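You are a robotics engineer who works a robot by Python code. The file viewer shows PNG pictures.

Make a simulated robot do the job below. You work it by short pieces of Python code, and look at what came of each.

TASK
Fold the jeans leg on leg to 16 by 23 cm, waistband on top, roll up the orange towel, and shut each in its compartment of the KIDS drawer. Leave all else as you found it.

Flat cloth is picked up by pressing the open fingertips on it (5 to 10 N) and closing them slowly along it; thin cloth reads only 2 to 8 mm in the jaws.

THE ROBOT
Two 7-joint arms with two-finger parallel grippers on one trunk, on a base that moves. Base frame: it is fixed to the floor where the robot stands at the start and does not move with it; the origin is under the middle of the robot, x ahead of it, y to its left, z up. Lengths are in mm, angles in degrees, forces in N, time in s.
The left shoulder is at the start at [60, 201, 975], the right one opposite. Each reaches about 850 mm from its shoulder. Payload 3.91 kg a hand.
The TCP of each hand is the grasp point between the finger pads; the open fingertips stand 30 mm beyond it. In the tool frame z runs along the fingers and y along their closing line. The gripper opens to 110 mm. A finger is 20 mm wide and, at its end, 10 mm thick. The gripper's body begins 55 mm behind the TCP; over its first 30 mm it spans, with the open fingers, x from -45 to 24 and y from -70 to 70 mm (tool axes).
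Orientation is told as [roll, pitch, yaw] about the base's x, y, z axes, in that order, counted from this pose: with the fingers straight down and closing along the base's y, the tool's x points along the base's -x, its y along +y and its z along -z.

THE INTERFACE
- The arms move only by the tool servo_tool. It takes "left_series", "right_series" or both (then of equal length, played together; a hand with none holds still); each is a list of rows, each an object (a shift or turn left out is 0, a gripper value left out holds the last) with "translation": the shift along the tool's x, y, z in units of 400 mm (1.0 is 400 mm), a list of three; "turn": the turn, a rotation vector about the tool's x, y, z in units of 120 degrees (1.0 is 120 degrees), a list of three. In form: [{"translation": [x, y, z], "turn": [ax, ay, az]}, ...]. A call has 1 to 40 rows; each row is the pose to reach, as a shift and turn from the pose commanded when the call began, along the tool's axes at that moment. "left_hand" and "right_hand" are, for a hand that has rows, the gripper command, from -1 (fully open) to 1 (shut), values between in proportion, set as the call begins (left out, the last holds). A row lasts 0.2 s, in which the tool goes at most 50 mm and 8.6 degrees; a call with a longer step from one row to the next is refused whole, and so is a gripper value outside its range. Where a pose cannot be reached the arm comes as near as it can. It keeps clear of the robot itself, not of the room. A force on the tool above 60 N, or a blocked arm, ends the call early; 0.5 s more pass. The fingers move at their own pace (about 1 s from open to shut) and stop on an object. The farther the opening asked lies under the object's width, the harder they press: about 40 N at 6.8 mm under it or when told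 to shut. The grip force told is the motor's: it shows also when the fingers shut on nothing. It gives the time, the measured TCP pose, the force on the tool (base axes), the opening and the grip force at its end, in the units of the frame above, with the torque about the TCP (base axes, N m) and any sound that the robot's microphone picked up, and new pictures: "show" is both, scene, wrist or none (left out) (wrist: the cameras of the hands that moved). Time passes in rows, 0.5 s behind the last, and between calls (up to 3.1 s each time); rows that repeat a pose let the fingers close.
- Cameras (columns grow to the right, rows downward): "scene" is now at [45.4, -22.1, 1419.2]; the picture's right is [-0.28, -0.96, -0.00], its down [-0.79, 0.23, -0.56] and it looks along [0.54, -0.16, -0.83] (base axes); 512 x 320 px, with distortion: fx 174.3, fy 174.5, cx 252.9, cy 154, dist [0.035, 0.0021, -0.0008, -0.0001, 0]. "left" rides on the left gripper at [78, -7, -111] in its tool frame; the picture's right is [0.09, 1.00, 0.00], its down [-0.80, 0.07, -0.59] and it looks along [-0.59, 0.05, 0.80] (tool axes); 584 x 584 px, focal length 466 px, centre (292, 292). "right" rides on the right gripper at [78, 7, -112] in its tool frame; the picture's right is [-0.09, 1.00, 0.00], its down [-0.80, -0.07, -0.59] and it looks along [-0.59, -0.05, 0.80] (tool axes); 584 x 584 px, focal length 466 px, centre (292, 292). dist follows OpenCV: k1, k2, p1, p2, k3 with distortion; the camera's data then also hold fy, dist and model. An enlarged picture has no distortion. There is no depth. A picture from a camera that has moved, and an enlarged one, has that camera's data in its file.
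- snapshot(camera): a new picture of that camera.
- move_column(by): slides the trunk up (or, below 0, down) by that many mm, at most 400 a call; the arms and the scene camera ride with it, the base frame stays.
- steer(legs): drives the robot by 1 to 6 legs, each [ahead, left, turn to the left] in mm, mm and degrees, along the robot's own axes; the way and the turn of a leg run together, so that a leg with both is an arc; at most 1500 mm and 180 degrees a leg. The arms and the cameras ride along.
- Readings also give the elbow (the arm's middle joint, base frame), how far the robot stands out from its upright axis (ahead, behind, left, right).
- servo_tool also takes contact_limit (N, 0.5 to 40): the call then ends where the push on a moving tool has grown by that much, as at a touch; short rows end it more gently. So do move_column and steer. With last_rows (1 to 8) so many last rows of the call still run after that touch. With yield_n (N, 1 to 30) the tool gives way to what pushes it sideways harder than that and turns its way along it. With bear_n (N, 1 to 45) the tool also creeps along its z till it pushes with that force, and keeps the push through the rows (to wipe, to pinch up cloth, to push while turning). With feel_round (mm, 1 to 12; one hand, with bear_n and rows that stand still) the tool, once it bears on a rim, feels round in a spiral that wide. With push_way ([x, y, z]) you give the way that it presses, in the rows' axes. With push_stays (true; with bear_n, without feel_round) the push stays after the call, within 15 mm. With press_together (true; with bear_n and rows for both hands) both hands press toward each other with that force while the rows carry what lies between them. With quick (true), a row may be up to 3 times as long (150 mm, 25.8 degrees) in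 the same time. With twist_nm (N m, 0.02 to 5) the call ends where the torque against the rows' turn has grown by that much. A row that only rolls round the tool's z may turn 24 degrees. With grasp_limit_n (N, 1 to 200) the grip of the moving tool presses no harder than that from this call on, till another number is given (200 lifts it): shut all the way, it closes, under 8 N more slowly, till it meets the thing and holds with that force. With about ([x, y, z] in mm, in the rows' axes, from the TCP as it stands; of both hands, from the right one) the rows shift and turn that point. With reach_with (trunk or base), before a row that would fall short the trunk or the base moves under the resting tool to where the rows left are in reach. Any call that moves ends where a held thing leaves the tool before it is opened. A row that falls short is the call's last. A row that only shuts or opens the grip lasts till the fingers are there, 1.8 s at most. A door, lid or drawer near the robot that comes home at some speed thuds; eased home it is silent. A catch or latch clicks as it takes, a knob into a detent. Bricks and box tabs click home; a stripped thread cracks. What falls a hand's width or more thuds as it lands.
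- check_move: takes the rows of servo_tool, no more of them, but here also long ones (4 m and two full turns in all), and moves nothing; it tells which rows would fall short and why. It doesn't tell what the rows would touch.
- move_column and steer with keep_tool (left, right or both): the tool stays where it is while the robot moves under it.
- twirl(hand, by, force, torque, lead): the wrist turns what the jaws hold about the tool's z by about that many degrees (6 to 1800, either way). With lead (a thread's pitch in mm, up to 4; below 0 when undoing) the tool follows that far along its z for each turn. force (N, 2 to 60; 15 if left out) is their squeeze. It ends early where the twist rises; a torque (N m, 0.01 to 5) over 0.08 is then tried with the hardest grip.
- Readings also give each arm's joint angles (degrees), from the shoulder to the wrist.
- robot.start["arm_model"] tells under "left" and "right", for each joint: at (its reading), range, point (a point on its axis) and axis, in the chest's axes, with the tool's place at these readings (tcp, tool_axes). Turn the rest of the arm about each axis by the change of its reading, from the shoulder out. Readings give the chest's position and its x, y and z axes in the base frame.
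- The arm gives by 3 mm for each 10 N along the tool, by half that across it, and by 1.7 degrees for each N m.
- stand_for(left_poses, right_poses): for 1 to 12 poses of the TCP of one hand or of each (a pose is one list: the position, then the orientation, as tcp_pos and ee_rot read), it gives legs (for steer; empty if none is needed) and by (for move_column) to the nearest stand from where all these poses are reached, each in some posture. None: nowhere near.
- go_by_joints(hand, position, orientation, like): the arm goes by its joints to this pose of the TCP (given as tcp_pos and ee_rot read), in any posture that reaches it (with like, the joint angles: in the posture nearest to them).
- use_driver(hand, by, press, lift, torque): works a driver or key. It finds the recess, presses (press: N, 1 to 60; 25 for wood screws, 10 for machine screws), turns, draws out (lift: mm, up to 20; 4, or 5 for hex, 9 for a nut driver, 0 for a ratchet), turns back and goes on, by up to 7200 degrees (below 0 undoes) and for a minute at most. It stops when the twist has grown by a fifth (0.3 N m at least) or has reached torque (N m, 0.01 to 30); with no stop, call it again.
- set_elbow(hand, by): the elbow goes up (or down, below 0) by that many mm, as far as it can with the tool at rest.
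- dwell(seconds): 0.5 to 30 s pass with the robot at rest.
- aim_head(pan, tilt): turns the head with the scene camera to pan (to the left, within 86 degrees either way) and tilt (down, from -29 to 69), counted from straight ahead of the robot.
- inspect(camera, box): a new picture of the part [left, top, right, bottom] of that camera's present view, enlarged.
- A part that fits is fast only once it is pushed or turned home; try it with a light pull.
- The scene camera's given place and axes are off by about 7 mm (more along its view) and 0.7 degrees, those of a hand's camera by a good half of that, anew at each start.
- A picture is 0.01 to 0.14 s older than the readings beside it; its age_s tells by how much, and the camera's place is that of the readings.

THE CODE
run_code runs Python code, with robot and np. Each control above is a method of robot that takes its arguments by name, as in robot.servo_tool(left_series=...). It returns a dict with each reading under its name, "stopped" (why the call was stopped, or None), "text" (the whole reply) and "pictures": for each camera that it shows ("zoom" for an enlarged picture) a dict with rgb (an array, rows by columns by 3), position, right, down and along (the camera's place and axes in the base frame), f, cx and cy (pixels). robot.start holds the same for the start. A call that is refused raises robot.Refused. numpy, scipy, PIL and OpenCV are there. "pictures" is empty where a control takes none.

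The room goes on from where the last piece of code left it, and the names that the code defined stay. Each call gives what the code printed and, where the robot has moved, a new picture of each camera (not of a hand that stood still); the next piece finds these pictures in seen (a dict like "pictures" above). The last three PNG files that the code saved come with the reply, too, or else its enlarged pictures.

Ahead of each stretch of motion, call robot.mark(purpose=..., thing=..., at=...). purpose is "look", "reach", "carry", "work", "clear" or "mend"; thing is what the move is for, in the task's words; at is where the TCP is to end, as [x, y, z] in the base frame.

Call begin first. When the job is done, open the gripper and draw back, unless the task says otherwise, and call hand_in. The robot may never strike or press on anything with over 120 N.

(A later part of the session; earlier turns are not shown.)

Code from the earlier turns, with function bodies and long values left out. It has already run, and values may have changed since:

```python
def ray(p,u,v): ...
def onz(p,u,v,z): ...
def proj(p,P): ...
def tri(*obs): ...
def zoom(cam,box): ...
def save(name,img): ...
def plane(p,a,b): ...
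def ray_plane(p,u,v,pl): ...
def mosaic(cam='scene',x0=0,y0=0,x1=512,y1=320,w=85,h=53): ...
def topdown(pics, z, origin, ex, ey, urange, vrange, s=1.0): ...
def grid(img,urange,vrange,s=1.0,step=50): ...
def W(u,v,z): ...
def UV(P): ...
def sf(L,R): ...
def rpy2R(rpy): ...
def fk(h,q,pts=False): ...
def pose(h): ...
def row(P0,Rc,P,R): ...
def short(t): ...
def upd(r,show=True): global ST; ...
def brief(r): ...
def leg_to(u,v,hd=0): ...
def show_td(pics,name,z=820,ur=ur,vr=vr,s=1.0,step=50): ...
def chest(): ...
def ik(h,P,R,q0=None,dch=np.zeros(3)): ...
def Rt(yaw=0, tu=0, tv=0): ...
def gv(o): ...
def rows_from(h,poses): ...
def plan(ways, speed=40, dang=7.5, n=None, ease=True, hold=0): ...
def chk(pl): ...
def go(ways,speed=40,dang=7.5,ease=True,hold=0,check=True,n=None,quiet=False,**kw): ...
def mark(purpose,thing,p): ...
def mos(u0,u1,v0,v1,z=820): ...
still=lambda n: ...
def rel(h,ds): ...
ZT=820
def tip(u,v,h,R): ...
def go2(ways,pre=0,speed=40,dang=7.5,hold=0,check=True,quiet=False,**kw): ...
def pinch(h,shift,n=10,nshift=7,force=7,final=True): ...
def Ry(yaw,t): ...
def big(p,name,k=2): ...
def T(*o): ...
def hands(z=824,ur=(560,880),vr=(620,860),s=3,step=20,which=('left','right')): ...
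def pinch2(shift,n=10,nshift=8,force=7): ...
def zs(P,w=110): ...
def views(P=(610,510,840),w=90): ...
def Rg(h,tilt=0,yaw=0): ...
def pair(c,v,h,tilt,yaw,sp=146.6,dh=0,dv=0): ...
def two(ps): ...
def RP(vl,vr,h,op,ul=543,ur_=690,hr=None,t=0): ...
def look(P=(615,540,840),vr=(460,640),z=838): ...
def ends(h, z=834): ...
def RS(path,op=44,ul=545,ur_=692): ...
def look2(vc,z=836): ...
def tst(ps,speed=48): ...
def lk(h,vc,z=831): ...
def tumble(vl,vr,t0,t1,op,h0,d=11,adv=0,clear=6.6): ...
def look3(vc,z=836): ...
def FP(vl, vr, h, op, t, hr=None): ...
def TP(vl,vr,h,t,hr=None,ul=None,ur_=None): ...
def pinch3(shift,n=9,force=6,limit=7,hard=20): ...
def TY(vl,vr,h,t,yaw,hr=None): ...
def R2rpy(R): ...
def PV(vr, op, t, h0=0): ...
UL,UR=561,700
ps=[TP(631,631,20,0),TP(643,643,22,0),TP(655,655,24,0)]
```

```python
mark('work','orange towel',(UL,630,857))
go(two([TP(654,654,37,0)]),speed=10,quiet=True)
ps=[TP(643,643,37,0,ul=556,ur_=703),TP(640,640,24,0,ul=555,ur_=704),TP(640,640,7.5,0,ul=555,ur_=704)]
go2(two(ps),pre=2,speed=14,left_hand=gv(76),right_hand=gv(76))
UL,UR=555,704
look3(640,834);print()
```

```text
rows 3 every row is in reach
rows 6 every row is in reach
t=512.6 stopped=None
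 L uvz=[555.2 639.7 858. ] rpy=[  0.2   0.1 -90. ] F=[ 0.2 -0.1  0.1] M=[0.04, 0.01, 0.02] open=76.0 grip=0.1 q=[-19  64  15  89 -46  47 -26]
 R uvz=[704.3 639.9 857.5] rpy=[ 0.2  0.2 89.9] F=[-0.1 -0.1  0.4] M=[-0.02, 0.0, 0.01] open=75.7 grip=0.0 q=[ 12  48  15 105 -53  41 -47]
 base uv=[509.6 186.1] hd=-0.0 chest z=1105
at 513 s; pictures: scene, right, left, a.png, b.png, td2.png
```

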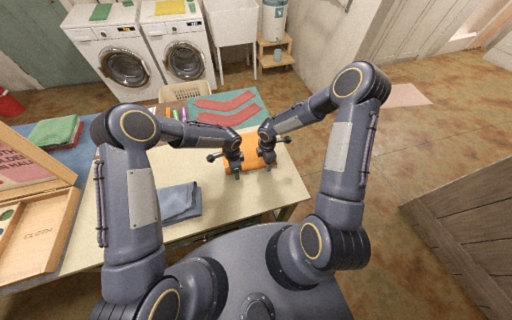

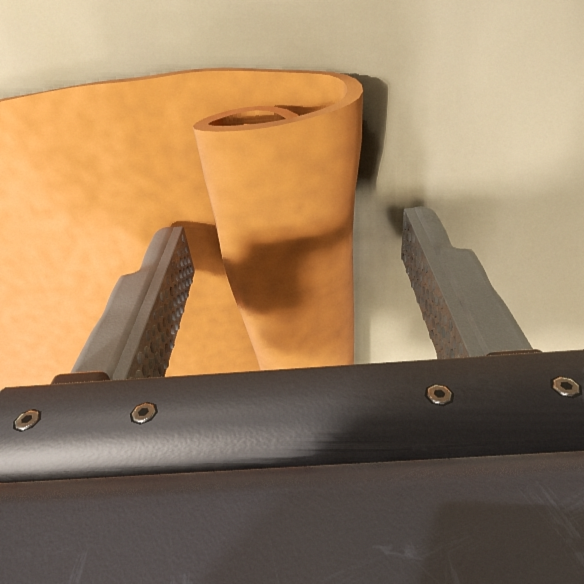

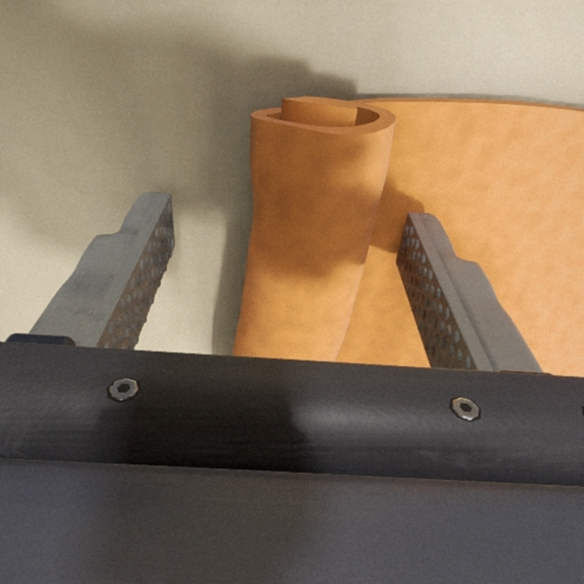

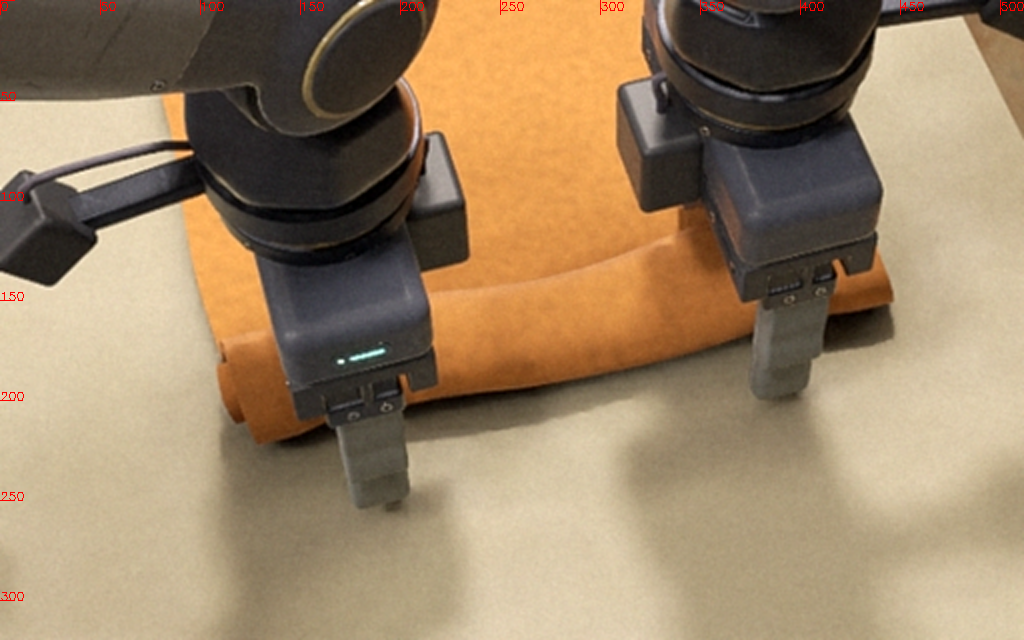

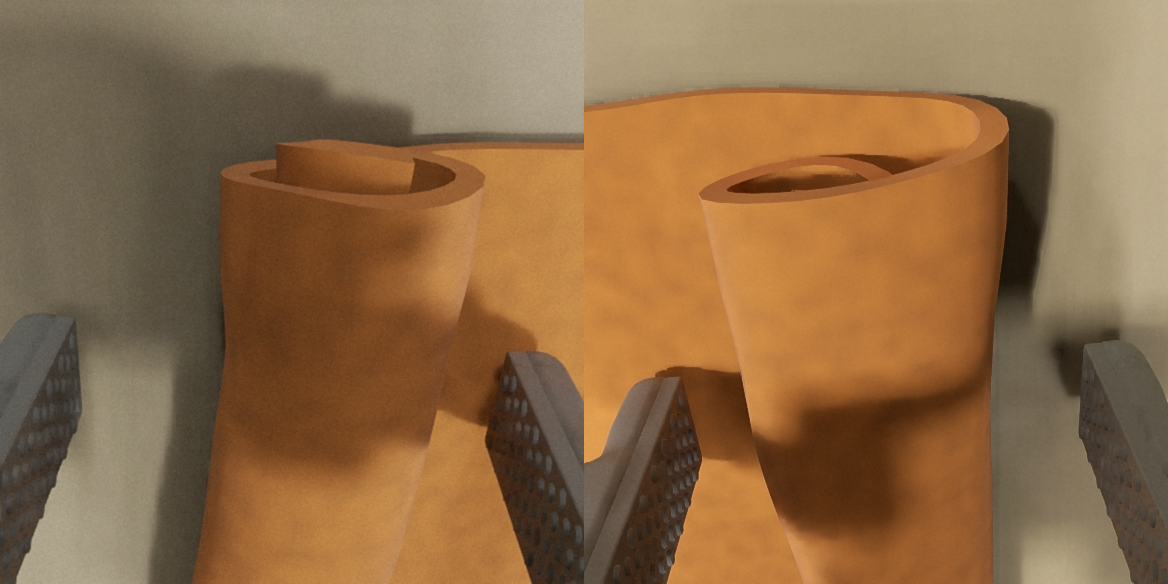

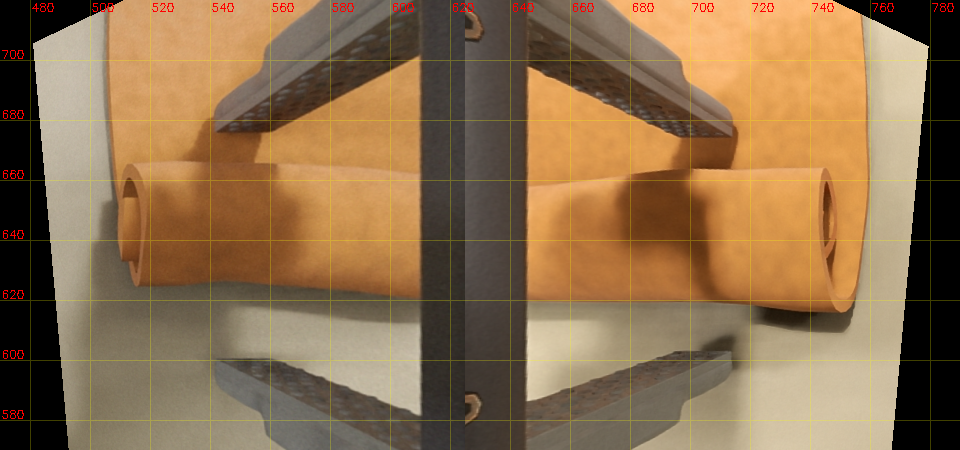

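```python
mark('work','orange towel',(UR,612,857))
go(two([TP(623,611,7.5,0)]),speed=7)
look3(635,834);print()
```

```text
rows 6 every row is in reach
t=514.2 stopped=None
 L uvz=[554.5 623.5 857.7] rpy=[  0.2   0.1 -90. ] F=[-0.1  0.1 -0.1] M=[-0.02, 0.02, 0.01] open=76.0 grip=0.1 q=[-20  63  14  92 -46  45 -24]
 R uvz=[703.6 611.3 857.3] rpy=[ 0.  -0.4 89.9] F=[-0.4 -0.2  0.2] M=[-0.05, -0.05, 0.01] open=75.7 grip=0.0 q=[ 12  45  14 112 -55  37 -44]
 base uv=[509.6 186.1] hd=-0.0 chest z=1105
at 514 s; pictures: scene, right, left, a.png, b.png, td2.png
```

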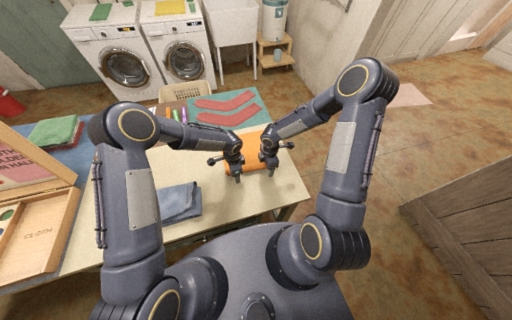

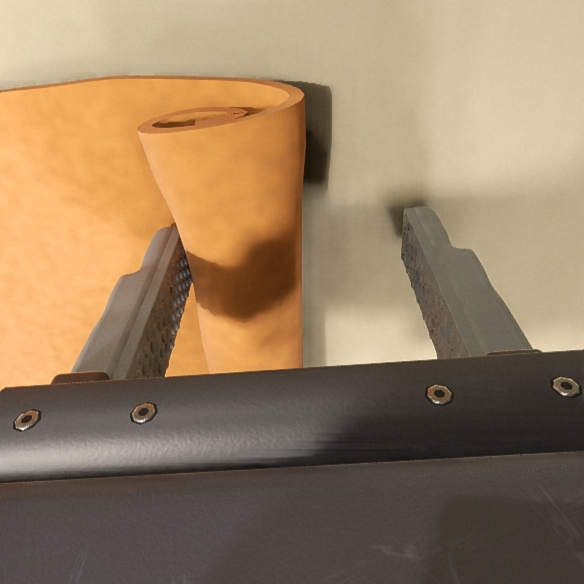

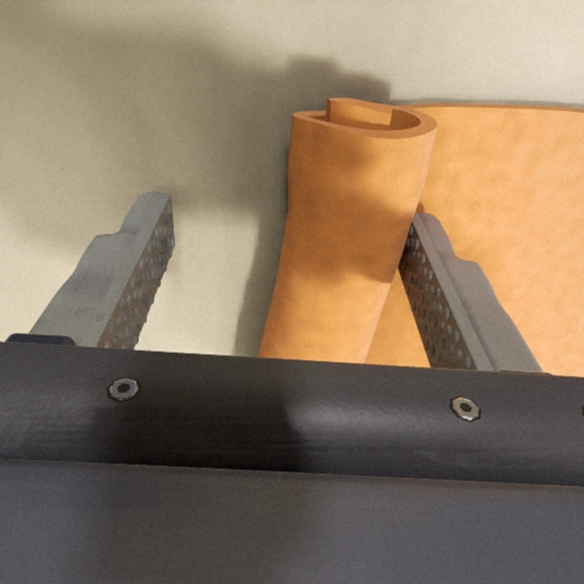

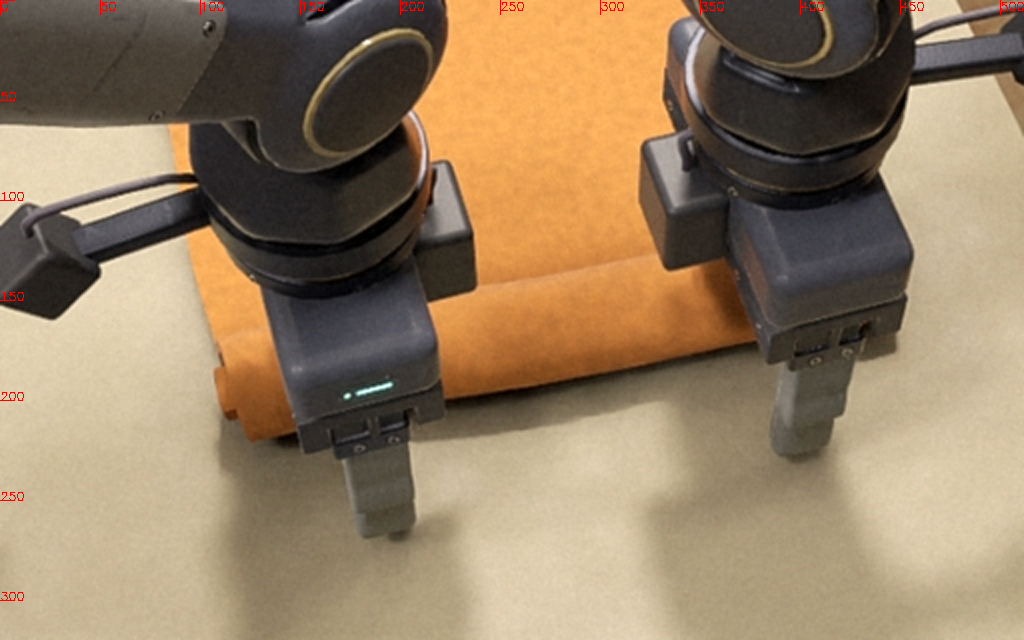

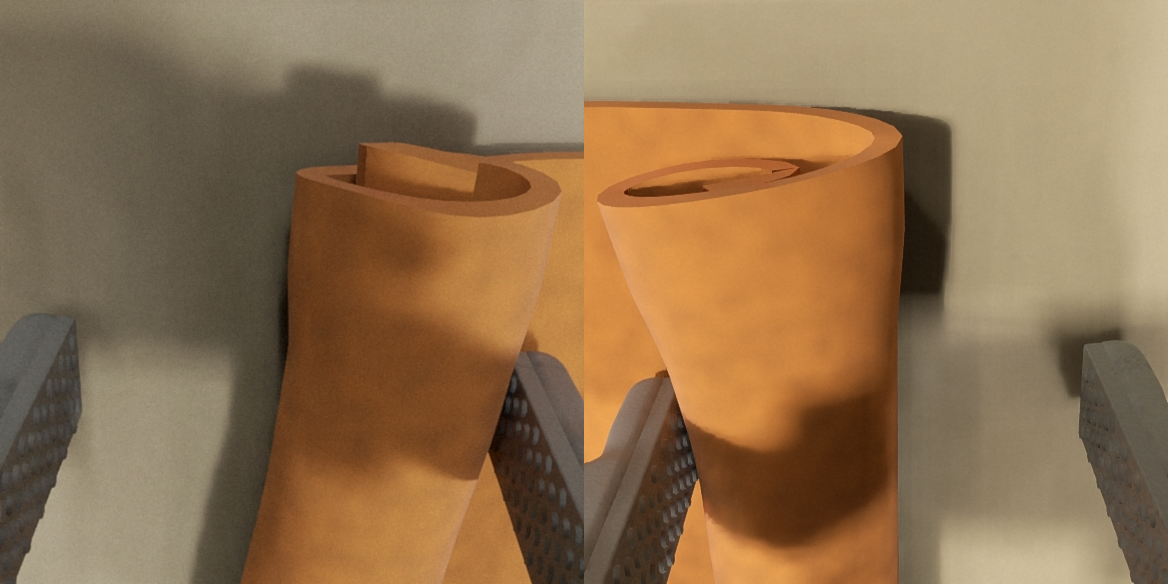

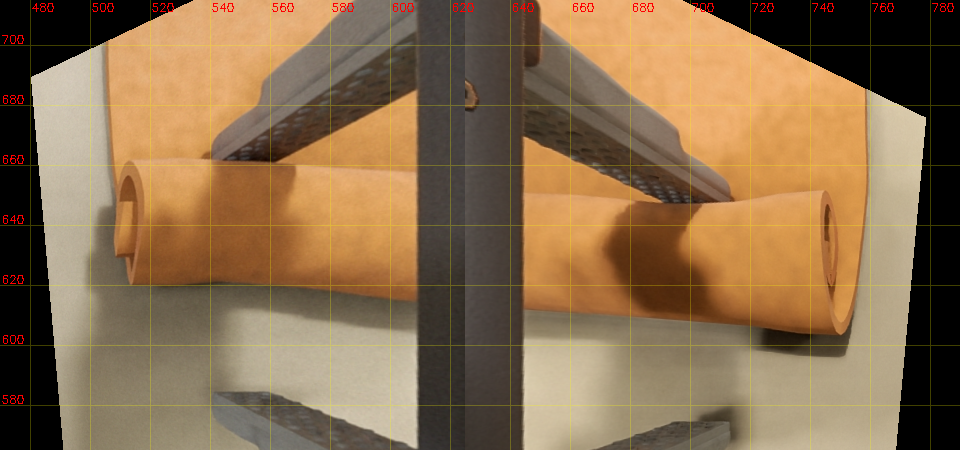

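```python
UL,UR=551,710
vl,h=PV(618,36,19,31);vr,_=PV(605,36,19,31)
mark('reach','orange towel',(UL,vl-10,ZT+h+28))
go(two([TP(627,615,12,0,ul=554.5,ur_=704),TP(629,617,36,1,ul=554,ur_=705)]),speed=14,quiet=True,ease=False)
go(two([TP(vl,vr,h,19)]),speed=14,dang=5,left_hand=gv(36),right_hand=gv(36))
look3(635,833)
a=zs((625,740,825),190);big(a,'a.png')
```

```text
rows 3 every row is in reach
rows 5 every row is in reach
t=516.9 stopped=None
 L uvz=[550.7 625.3 888.7] rpy=[ 18.8  -0.1 -90.3] F=[-0.1  0.1  0.2] M=[0.0, 0.04, 0.01] open=36.0 grip=0.1 q=[-34  55   1 105 -66  31   2]
 R uvz=[710.2 612.  888.7] rpy=[-19.1  -0.2  90.2] F=[-0.1 -0.5 -0.4] M=[0.02, -0.07, 0.0] open=35.7 grip=0.0 q=[  1  36   0 126 -96  18  -2]
 base uv=[509.6 186.1] hd=-0.0 chest z=1105
at 517 s; pictures: scene, right, left, b.png, td2.png, a.png
```

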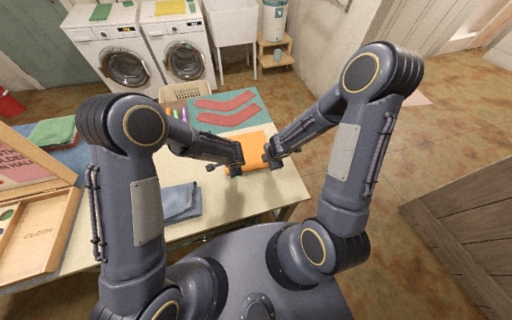

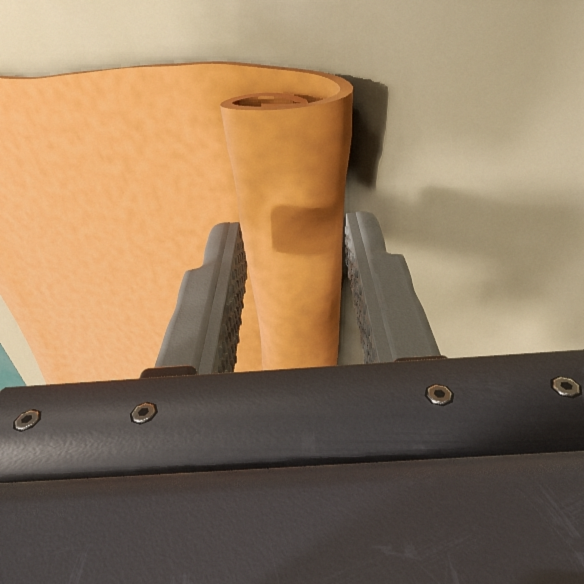

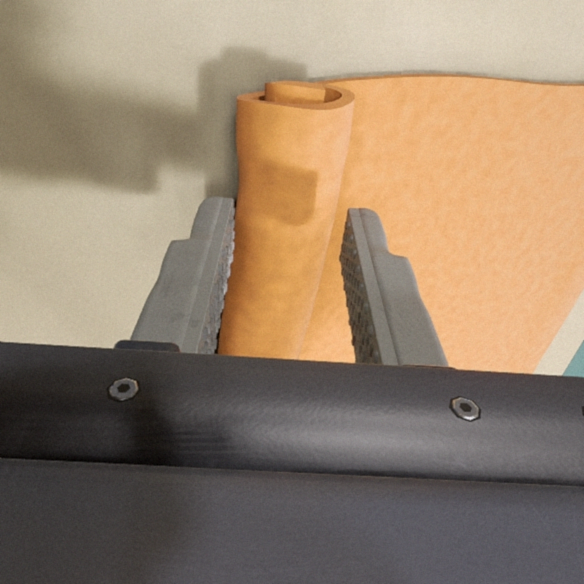

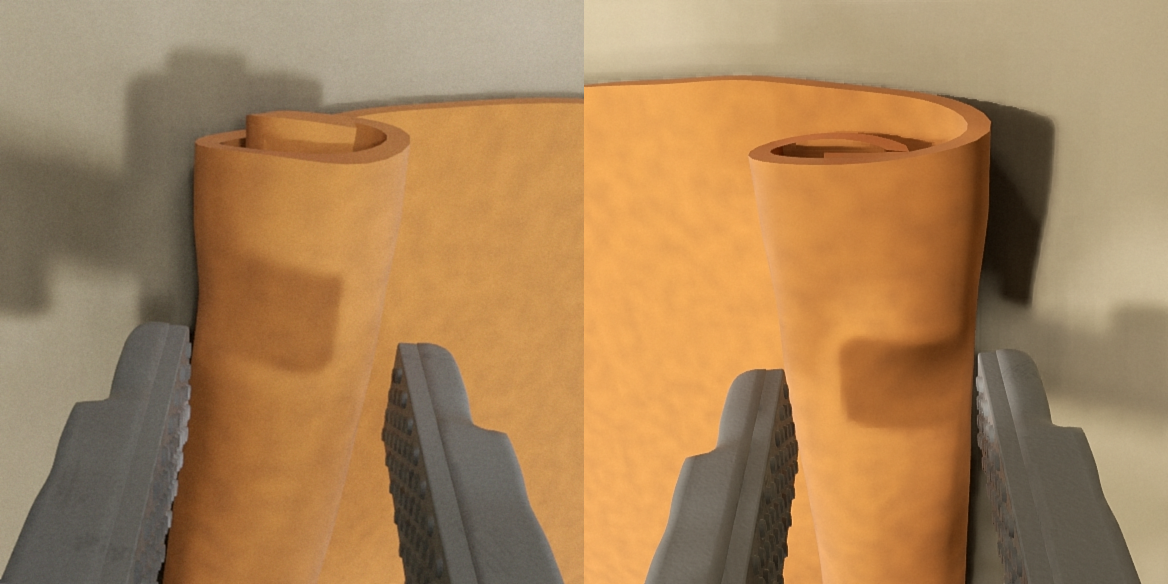

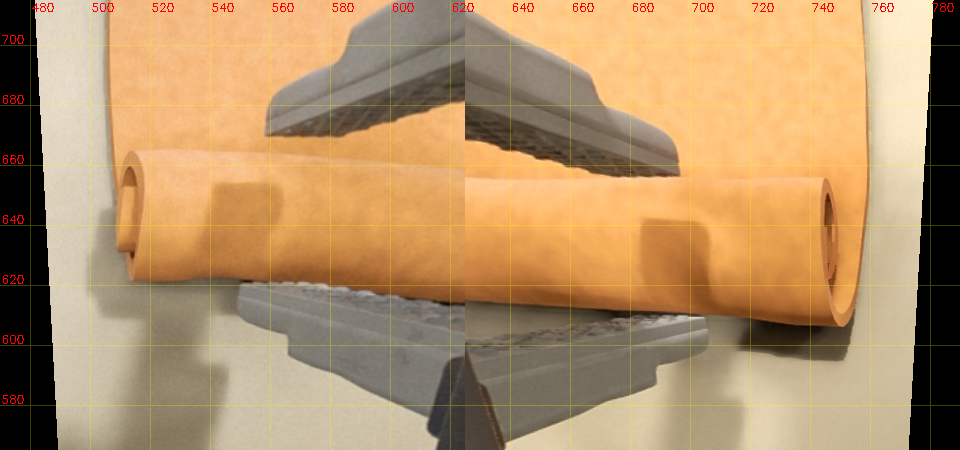

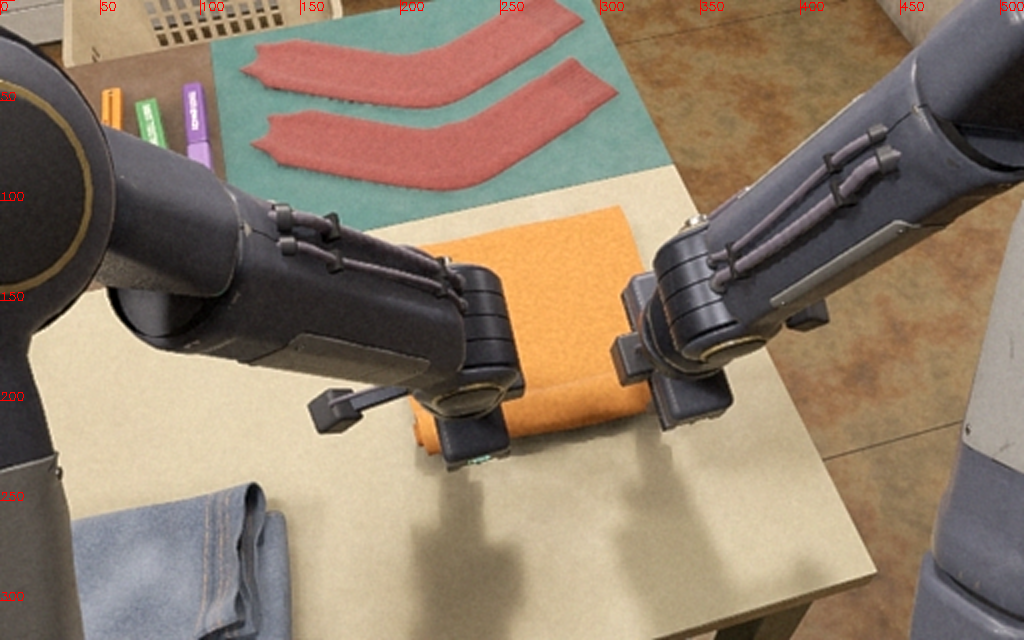

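```python
r=upd(robot.set_elbow(hand='right',by=35))
vl,hl=PV(618.5,38,19,2.5);vr,hr=PV(606.5,41,19,2.5)
mark('reach','orange towel',(UL,vl-10,ZT+hl+28))
go(two([TP(vl-1,vr-1,hl+16,19,hr=hr+16),TP(vl,vr,hl,19,hr=hr)]),speed=9,left_hand=gv(38),right_hand=gv(41))
look3(635,833);print()
```

```text
t=517.7 stopped=None
 L uvz=[550.6 625.1 888.7] rpy=[ 18.8   0.  -90.4] F=[0.  0.3 0.3] M=[0.0, 0.06, 0.01] open=36.0 grip=0.0 q=[-34  55   2 105 -66  31   2]
 R uvz=[709.9 612.1 889. ] rpy=[-19.1  -0.2  90.2] F=[-0.3 -0.2 -0.4] M=[-0.01, -0.06, -0.01] open=35.7 grip=0.0 q=[-12  36 -15 126 -95  10   1]
 base uv=[509.6 186.1] hd=-0.1 chest z=1105
rows 5 every row is in reach
t=519.1 stopped=None
 L uvz=[551.  627.2 859.6] rpy=[ 19.1   0.  -89.9] F=[-0.   0.2  0.4] M=[-0.01, 0.02, 0.01] open=39.1 grip=0.1 q=[-36  60  -2 105 -70  27   8]
 R uvz=[710.5 616.2 860.6] rpy=[-19.   -0.2  90.2] F=[-0.2 -0.3  0.6] M=[-0.01, -0.08, 0.0] open=40.9 grip=0.0 q=[  -3   41   -7  124 -113   15   16]
 base uv=[509.6 186.1] hd=-0.0 chest z=1105
at 519 s; pictures: scene, right, left, a.png, b.png, td2.png
```

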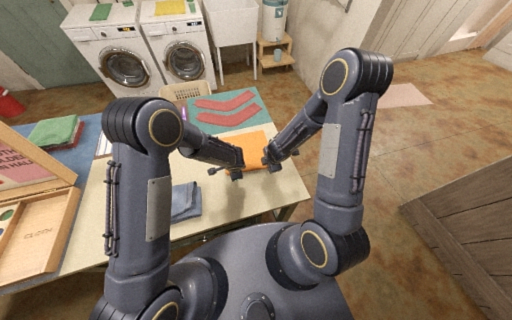

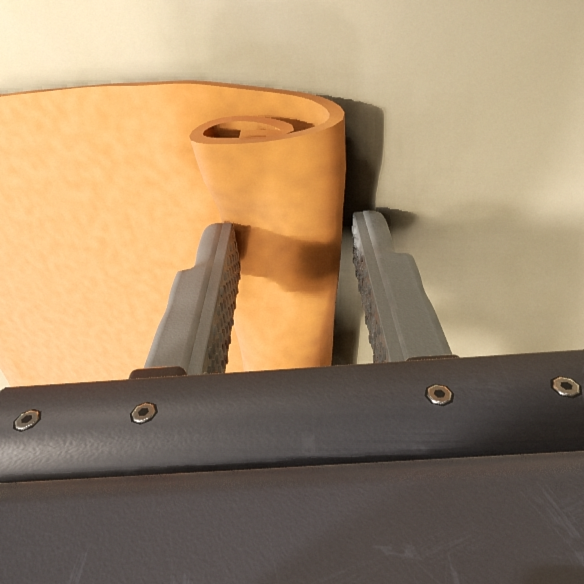

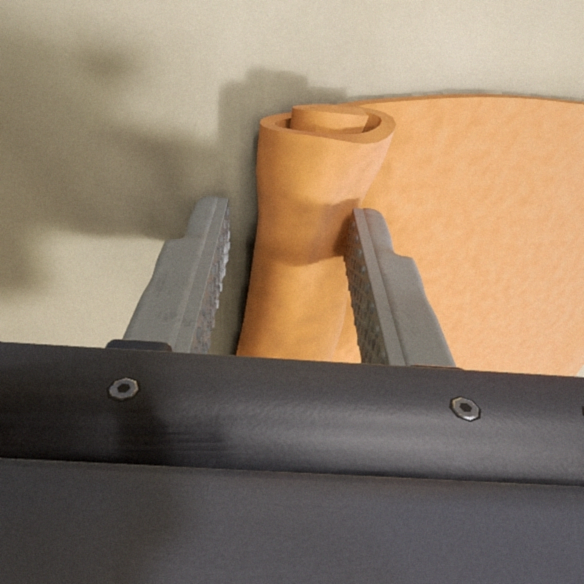

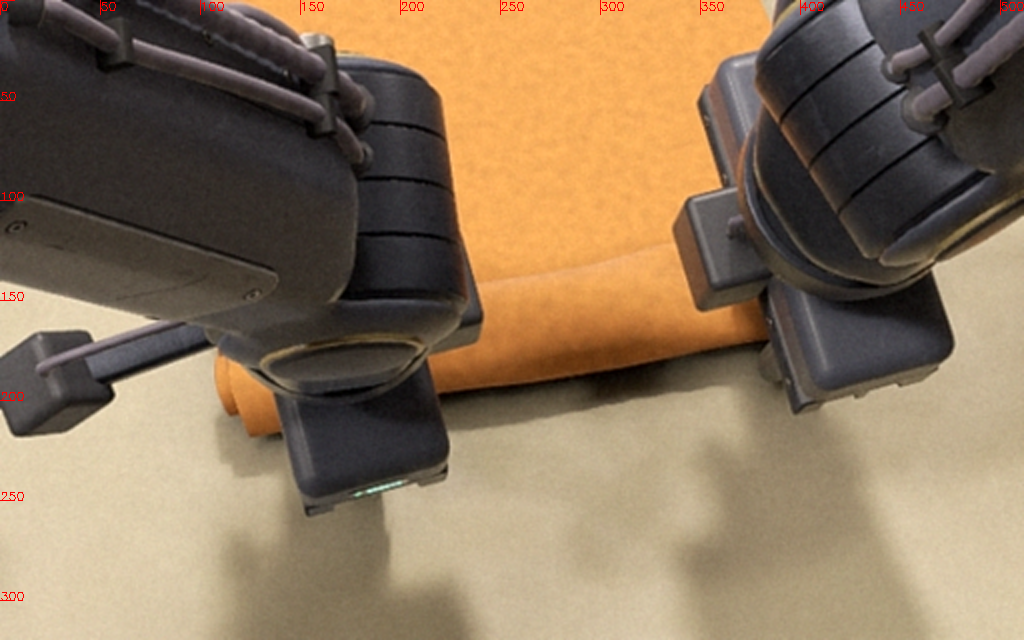

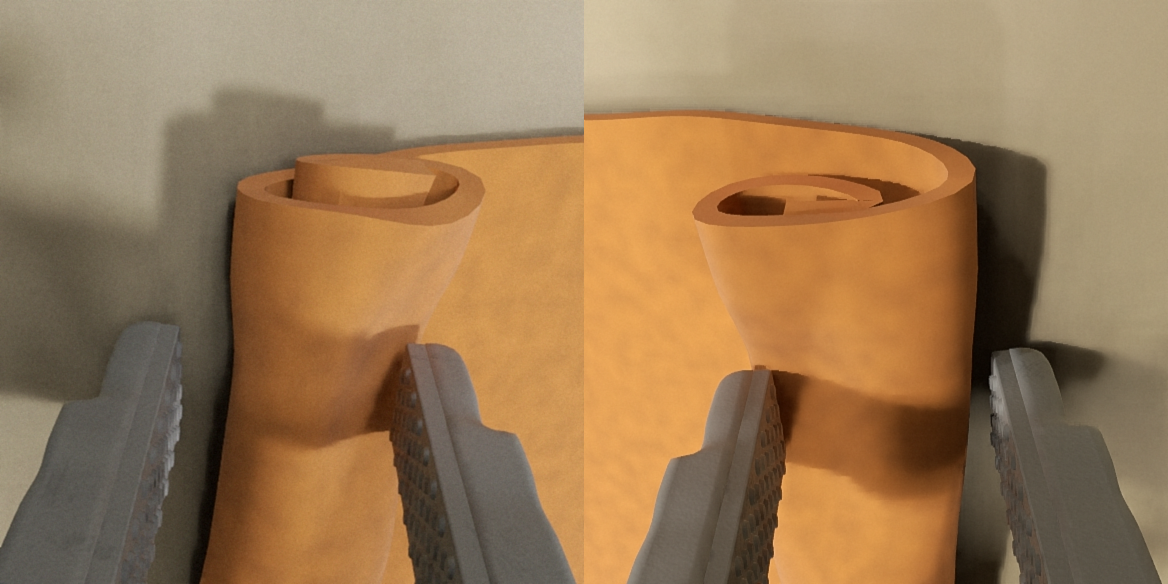

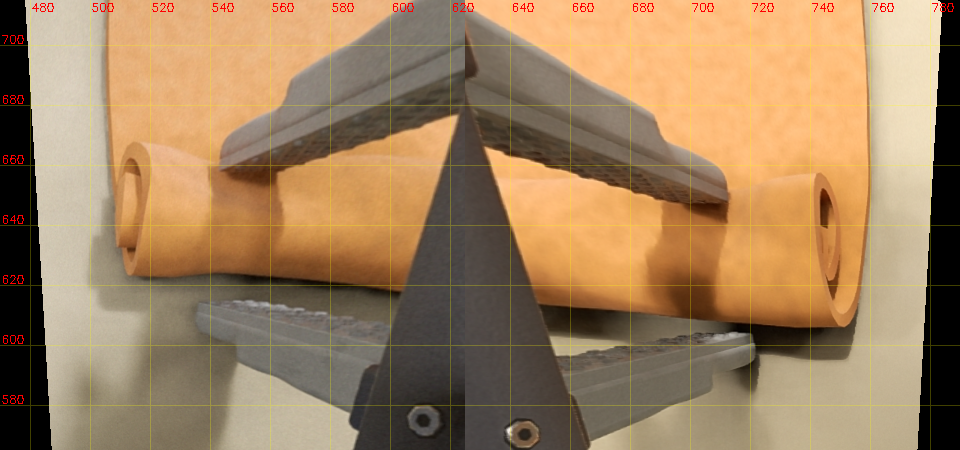

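```python
mark('work','orange towel',(UL,620,855))
r=upd(robot.set_elbow(hand='right',by=-70),show=False)
pinch3((0,-7,0),n=9,hard=20)
look3(625,834);print()
```

```text
t=525.8 stopped=None
 L uvz=[551.6 624.4 854.5] rpy=[ 19.8  -0.1 -90.1] F=[-0.   2.1  6.2] M=[0.06, -0.11, -0.01] open=16.5 grip=7.1 q=[-37  61  -4 105 -72  25  11]
 R uvz=[710.1 613.6 854.6] rpy=[-19.6   0.2  90.1] F=[-1.   1.7  7.9] M=[0.07, -0.26, -0.01] open=17.4 grip=5.2 q=[  29   48   31  125 -110   39    0]
 base uv=[509.6 186.1] hd=-0.0 chest z=1106
t=527.0 stopped=None
 L uvz=[551.9 623.2 856. ] rpy=[ 19.7   0.1 -89.7] F=[-0.4  2.   7.6] M=[0.06, -0.12, -0.04] open=11.6 grip=17.4 q=[-37  61  -4 105 -71  26  11]
 R uvz=[709.9 612.4 856.3] rpy=[-19.6  -0.1  90. ] F=[-1.3  1.3  9.5] M=[0.04, -0.19, 0.02] open=11.9 grip=18.7 q=[  30   47   31  125 -110   39    0]
 base uv=[509.6 186.1] hd=-0.1 chest z=1106
at 527 s; pictures: scene, right, left, a.png, b.png, td2.png
```

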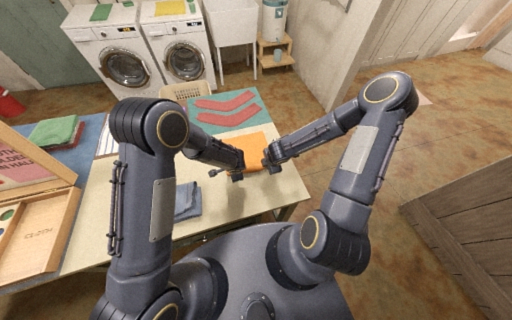

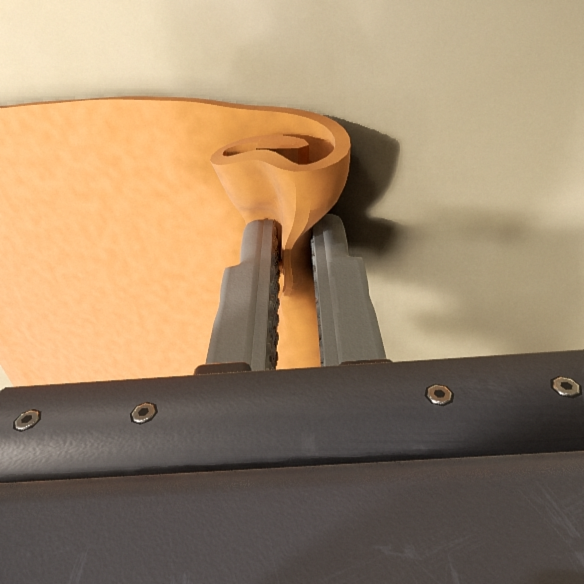

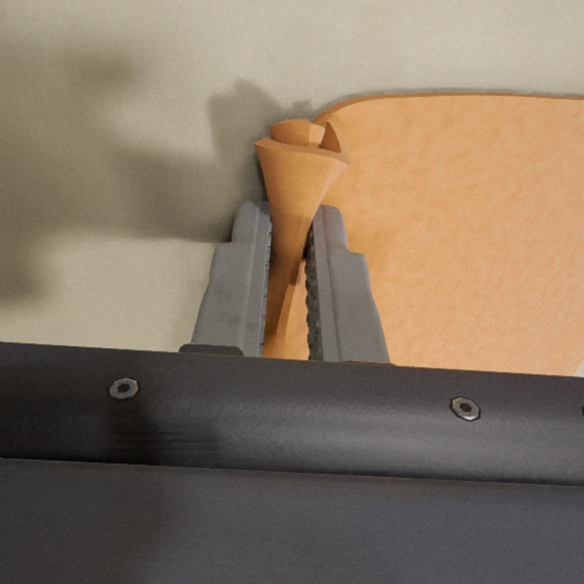

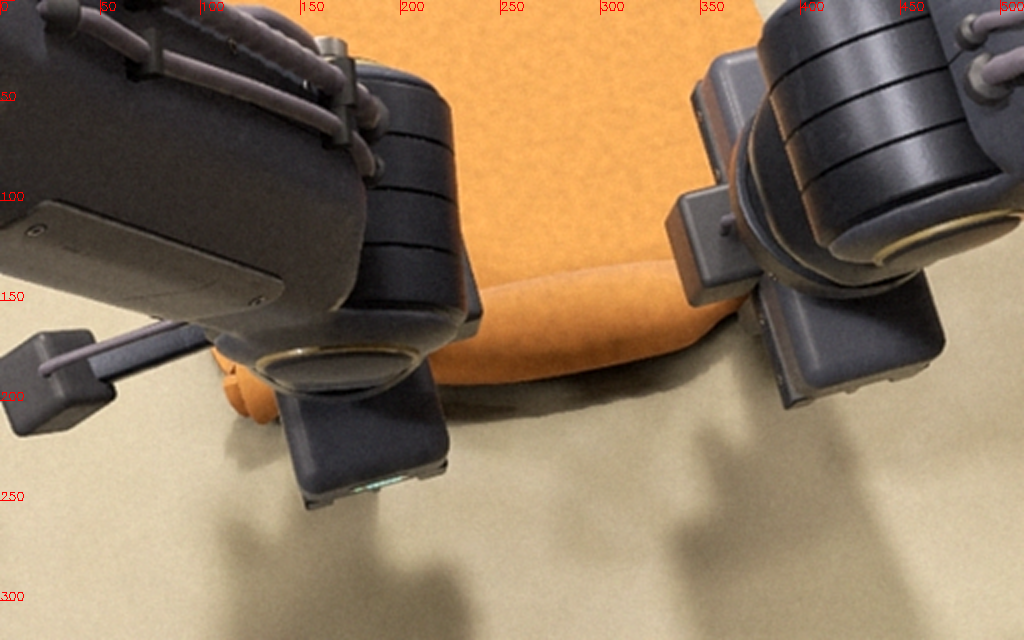

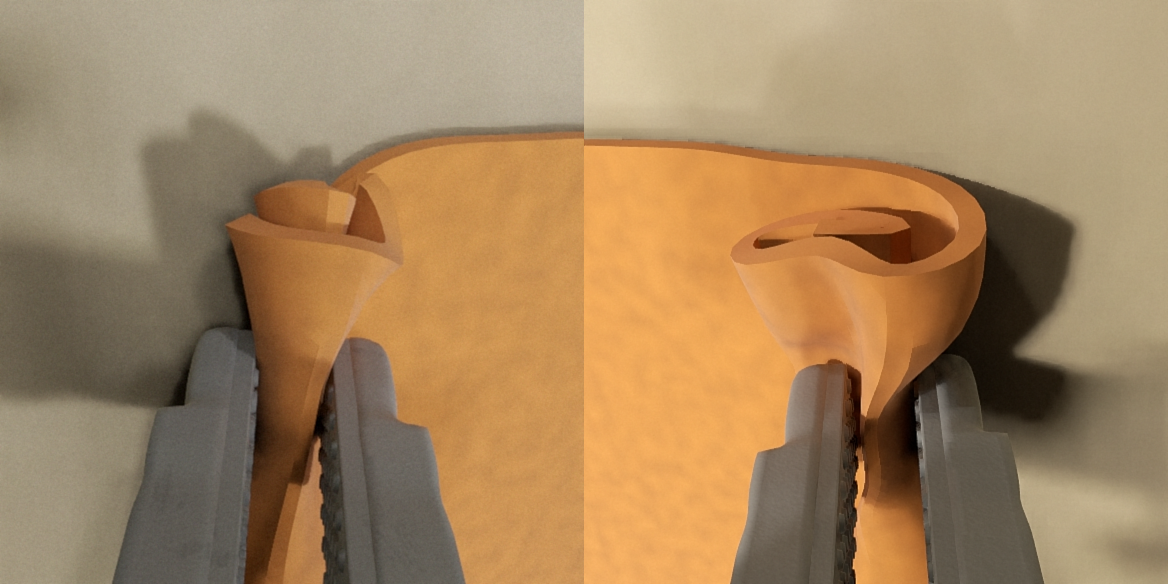

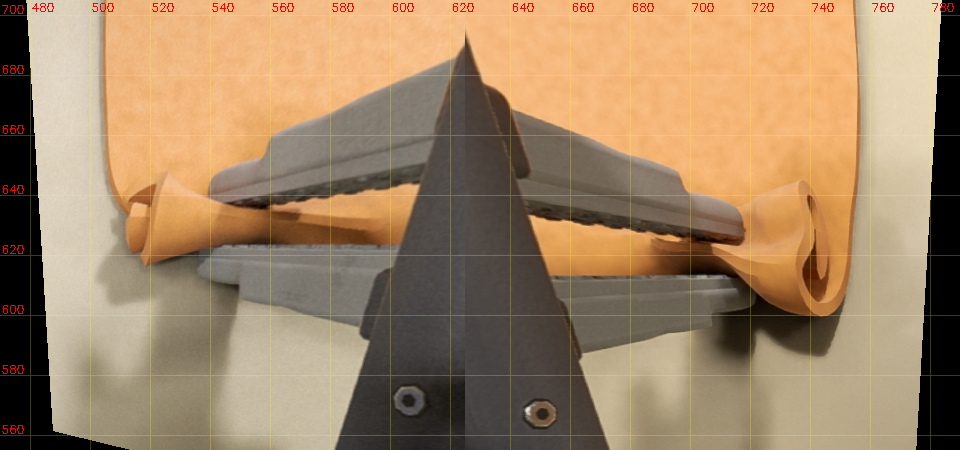

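```python
mark('work','orange towel',(UL,627,871))
ps=[TP(624,614,14,17),TP(606,598,22,9),TP(603,596,25,-8),TP(612,605,24,-28)]
go(two(ps),speed=10,dang=6)
look3(605,836);print()
```

```text
rows 10 every row is in reach
t=529.6 stopped=None
 L uvz=[550.4 625.2 867.6] rpy=[-28.2  -0.3 -90.2] F=[ 1.4  0.2 -0.5] M=[0.07, -0.01, -0.02] open=10.1 grip=18.8 q=[-10  74  25  70 -29  77 -44]
 R uvz=[710.4 617.7 867.7] rpy=[28.2  0.  90. ] F=[-0.9  0.1  1.7] M=[0.01, -0.01, 0.03] open=8.1 grip=17.9 q=[ 25  61  35  88 -47  80 -56]
 base uv=[509.6 186.1] hd=-0.0 chest z=1105
at 530 s; pictures: scene, right, left, a.png, b.png, td2.png
```

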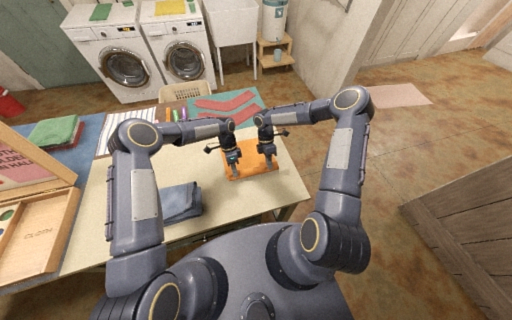

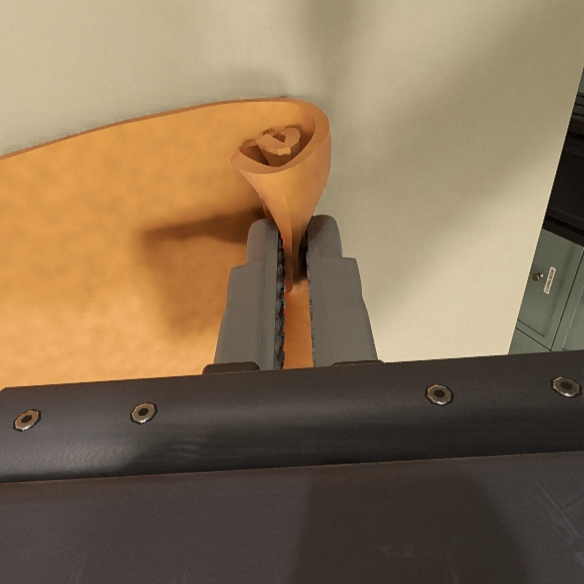

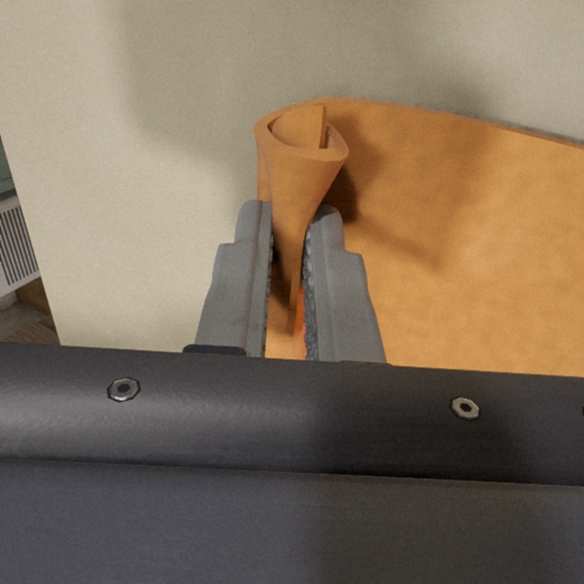

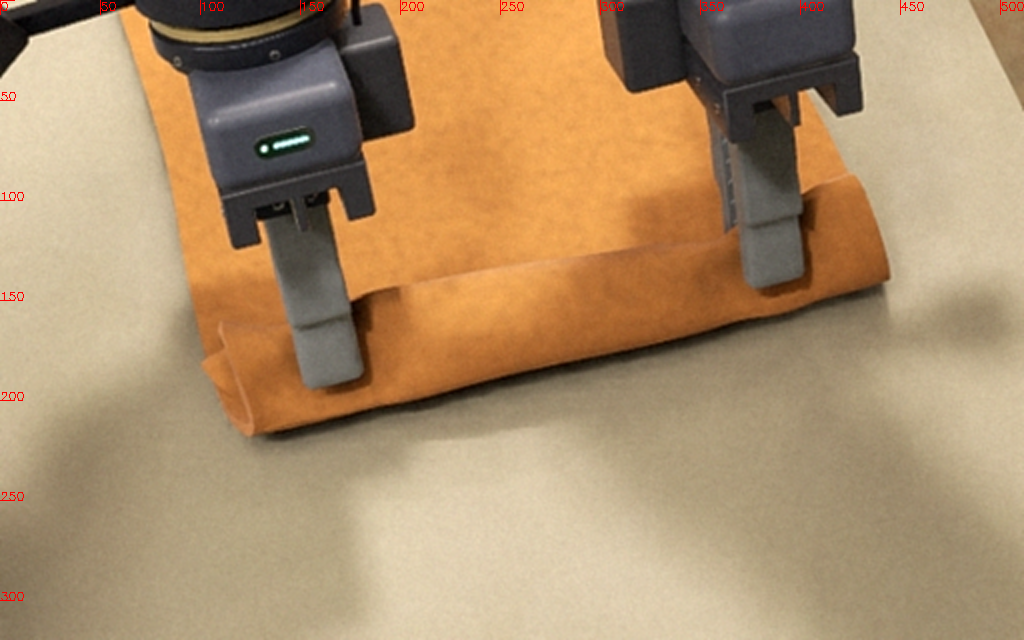

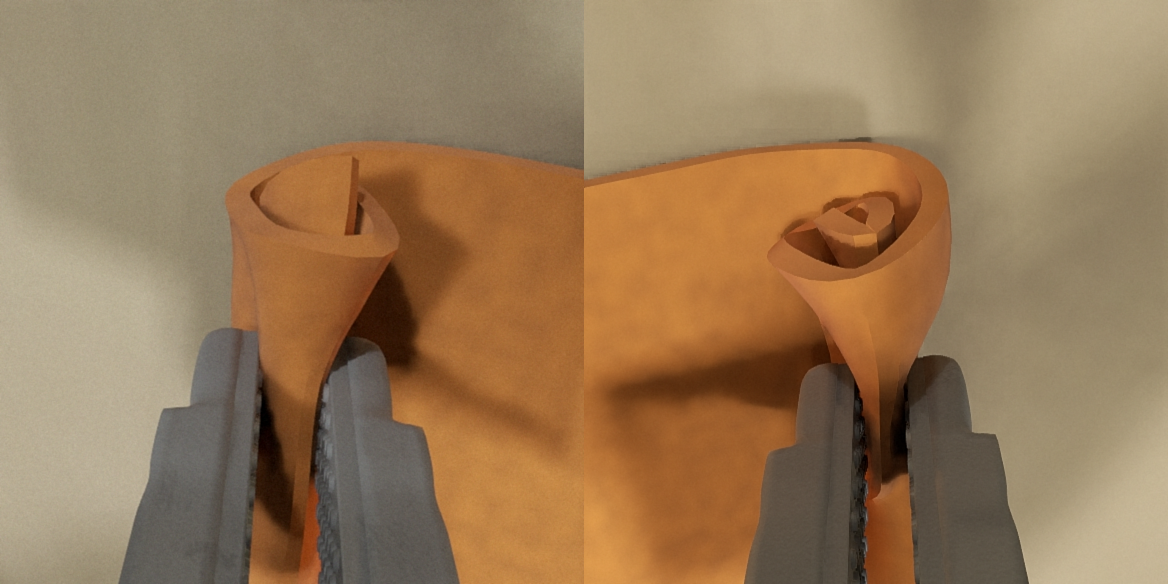

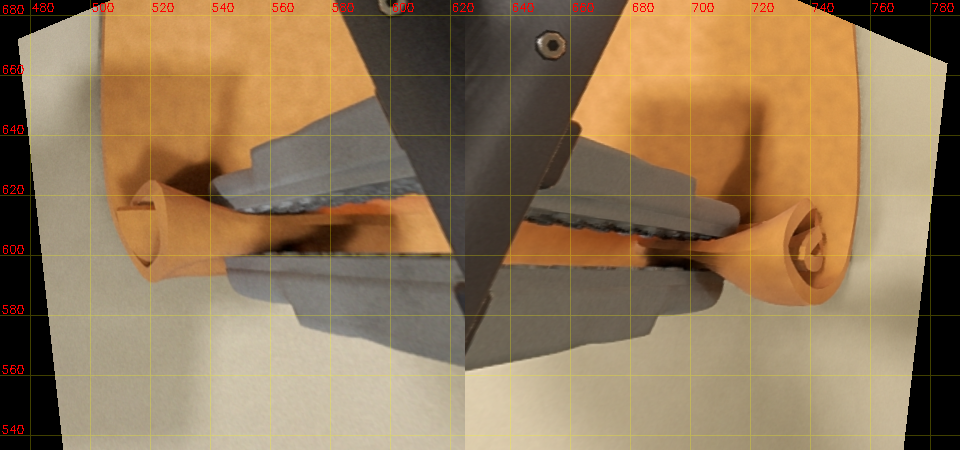

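```python
mark('work','orange towel',(UL,648,863))
ps=[TP(620,613,23,-38),TP(629,622,21,-42)]
go(two(ps),speed=7,dang=6)
look3(615,836);print()
```

```text
rows 5 every row is in reach
t=531.1 stopped=None
 L uvz=[550.6 649.3 862.9] rpy=[-42.1   0.1 -90.1] F=[ 1.3 -0.1 -0.7] M=[0.1, -0.01, -0.07] open=10.4 grip=18.8 q=[-10  86  26  47 -24  97 -51]
 R uvz=[709.9 642.3 863.2] rpy=[42.2  0.  89.9] F=[-0.9  0.5  2.1] M=[-0.02, 0.0, 0.04] open=8.1 grip=16.7 q=[ 20  71  33  68 -42  98 -62]
 base uv=[509.6 186.1] hd=-0.0 chest z=1105
at 531 s; pictures: scene, right, left, a.png, b.png, td2.png
```

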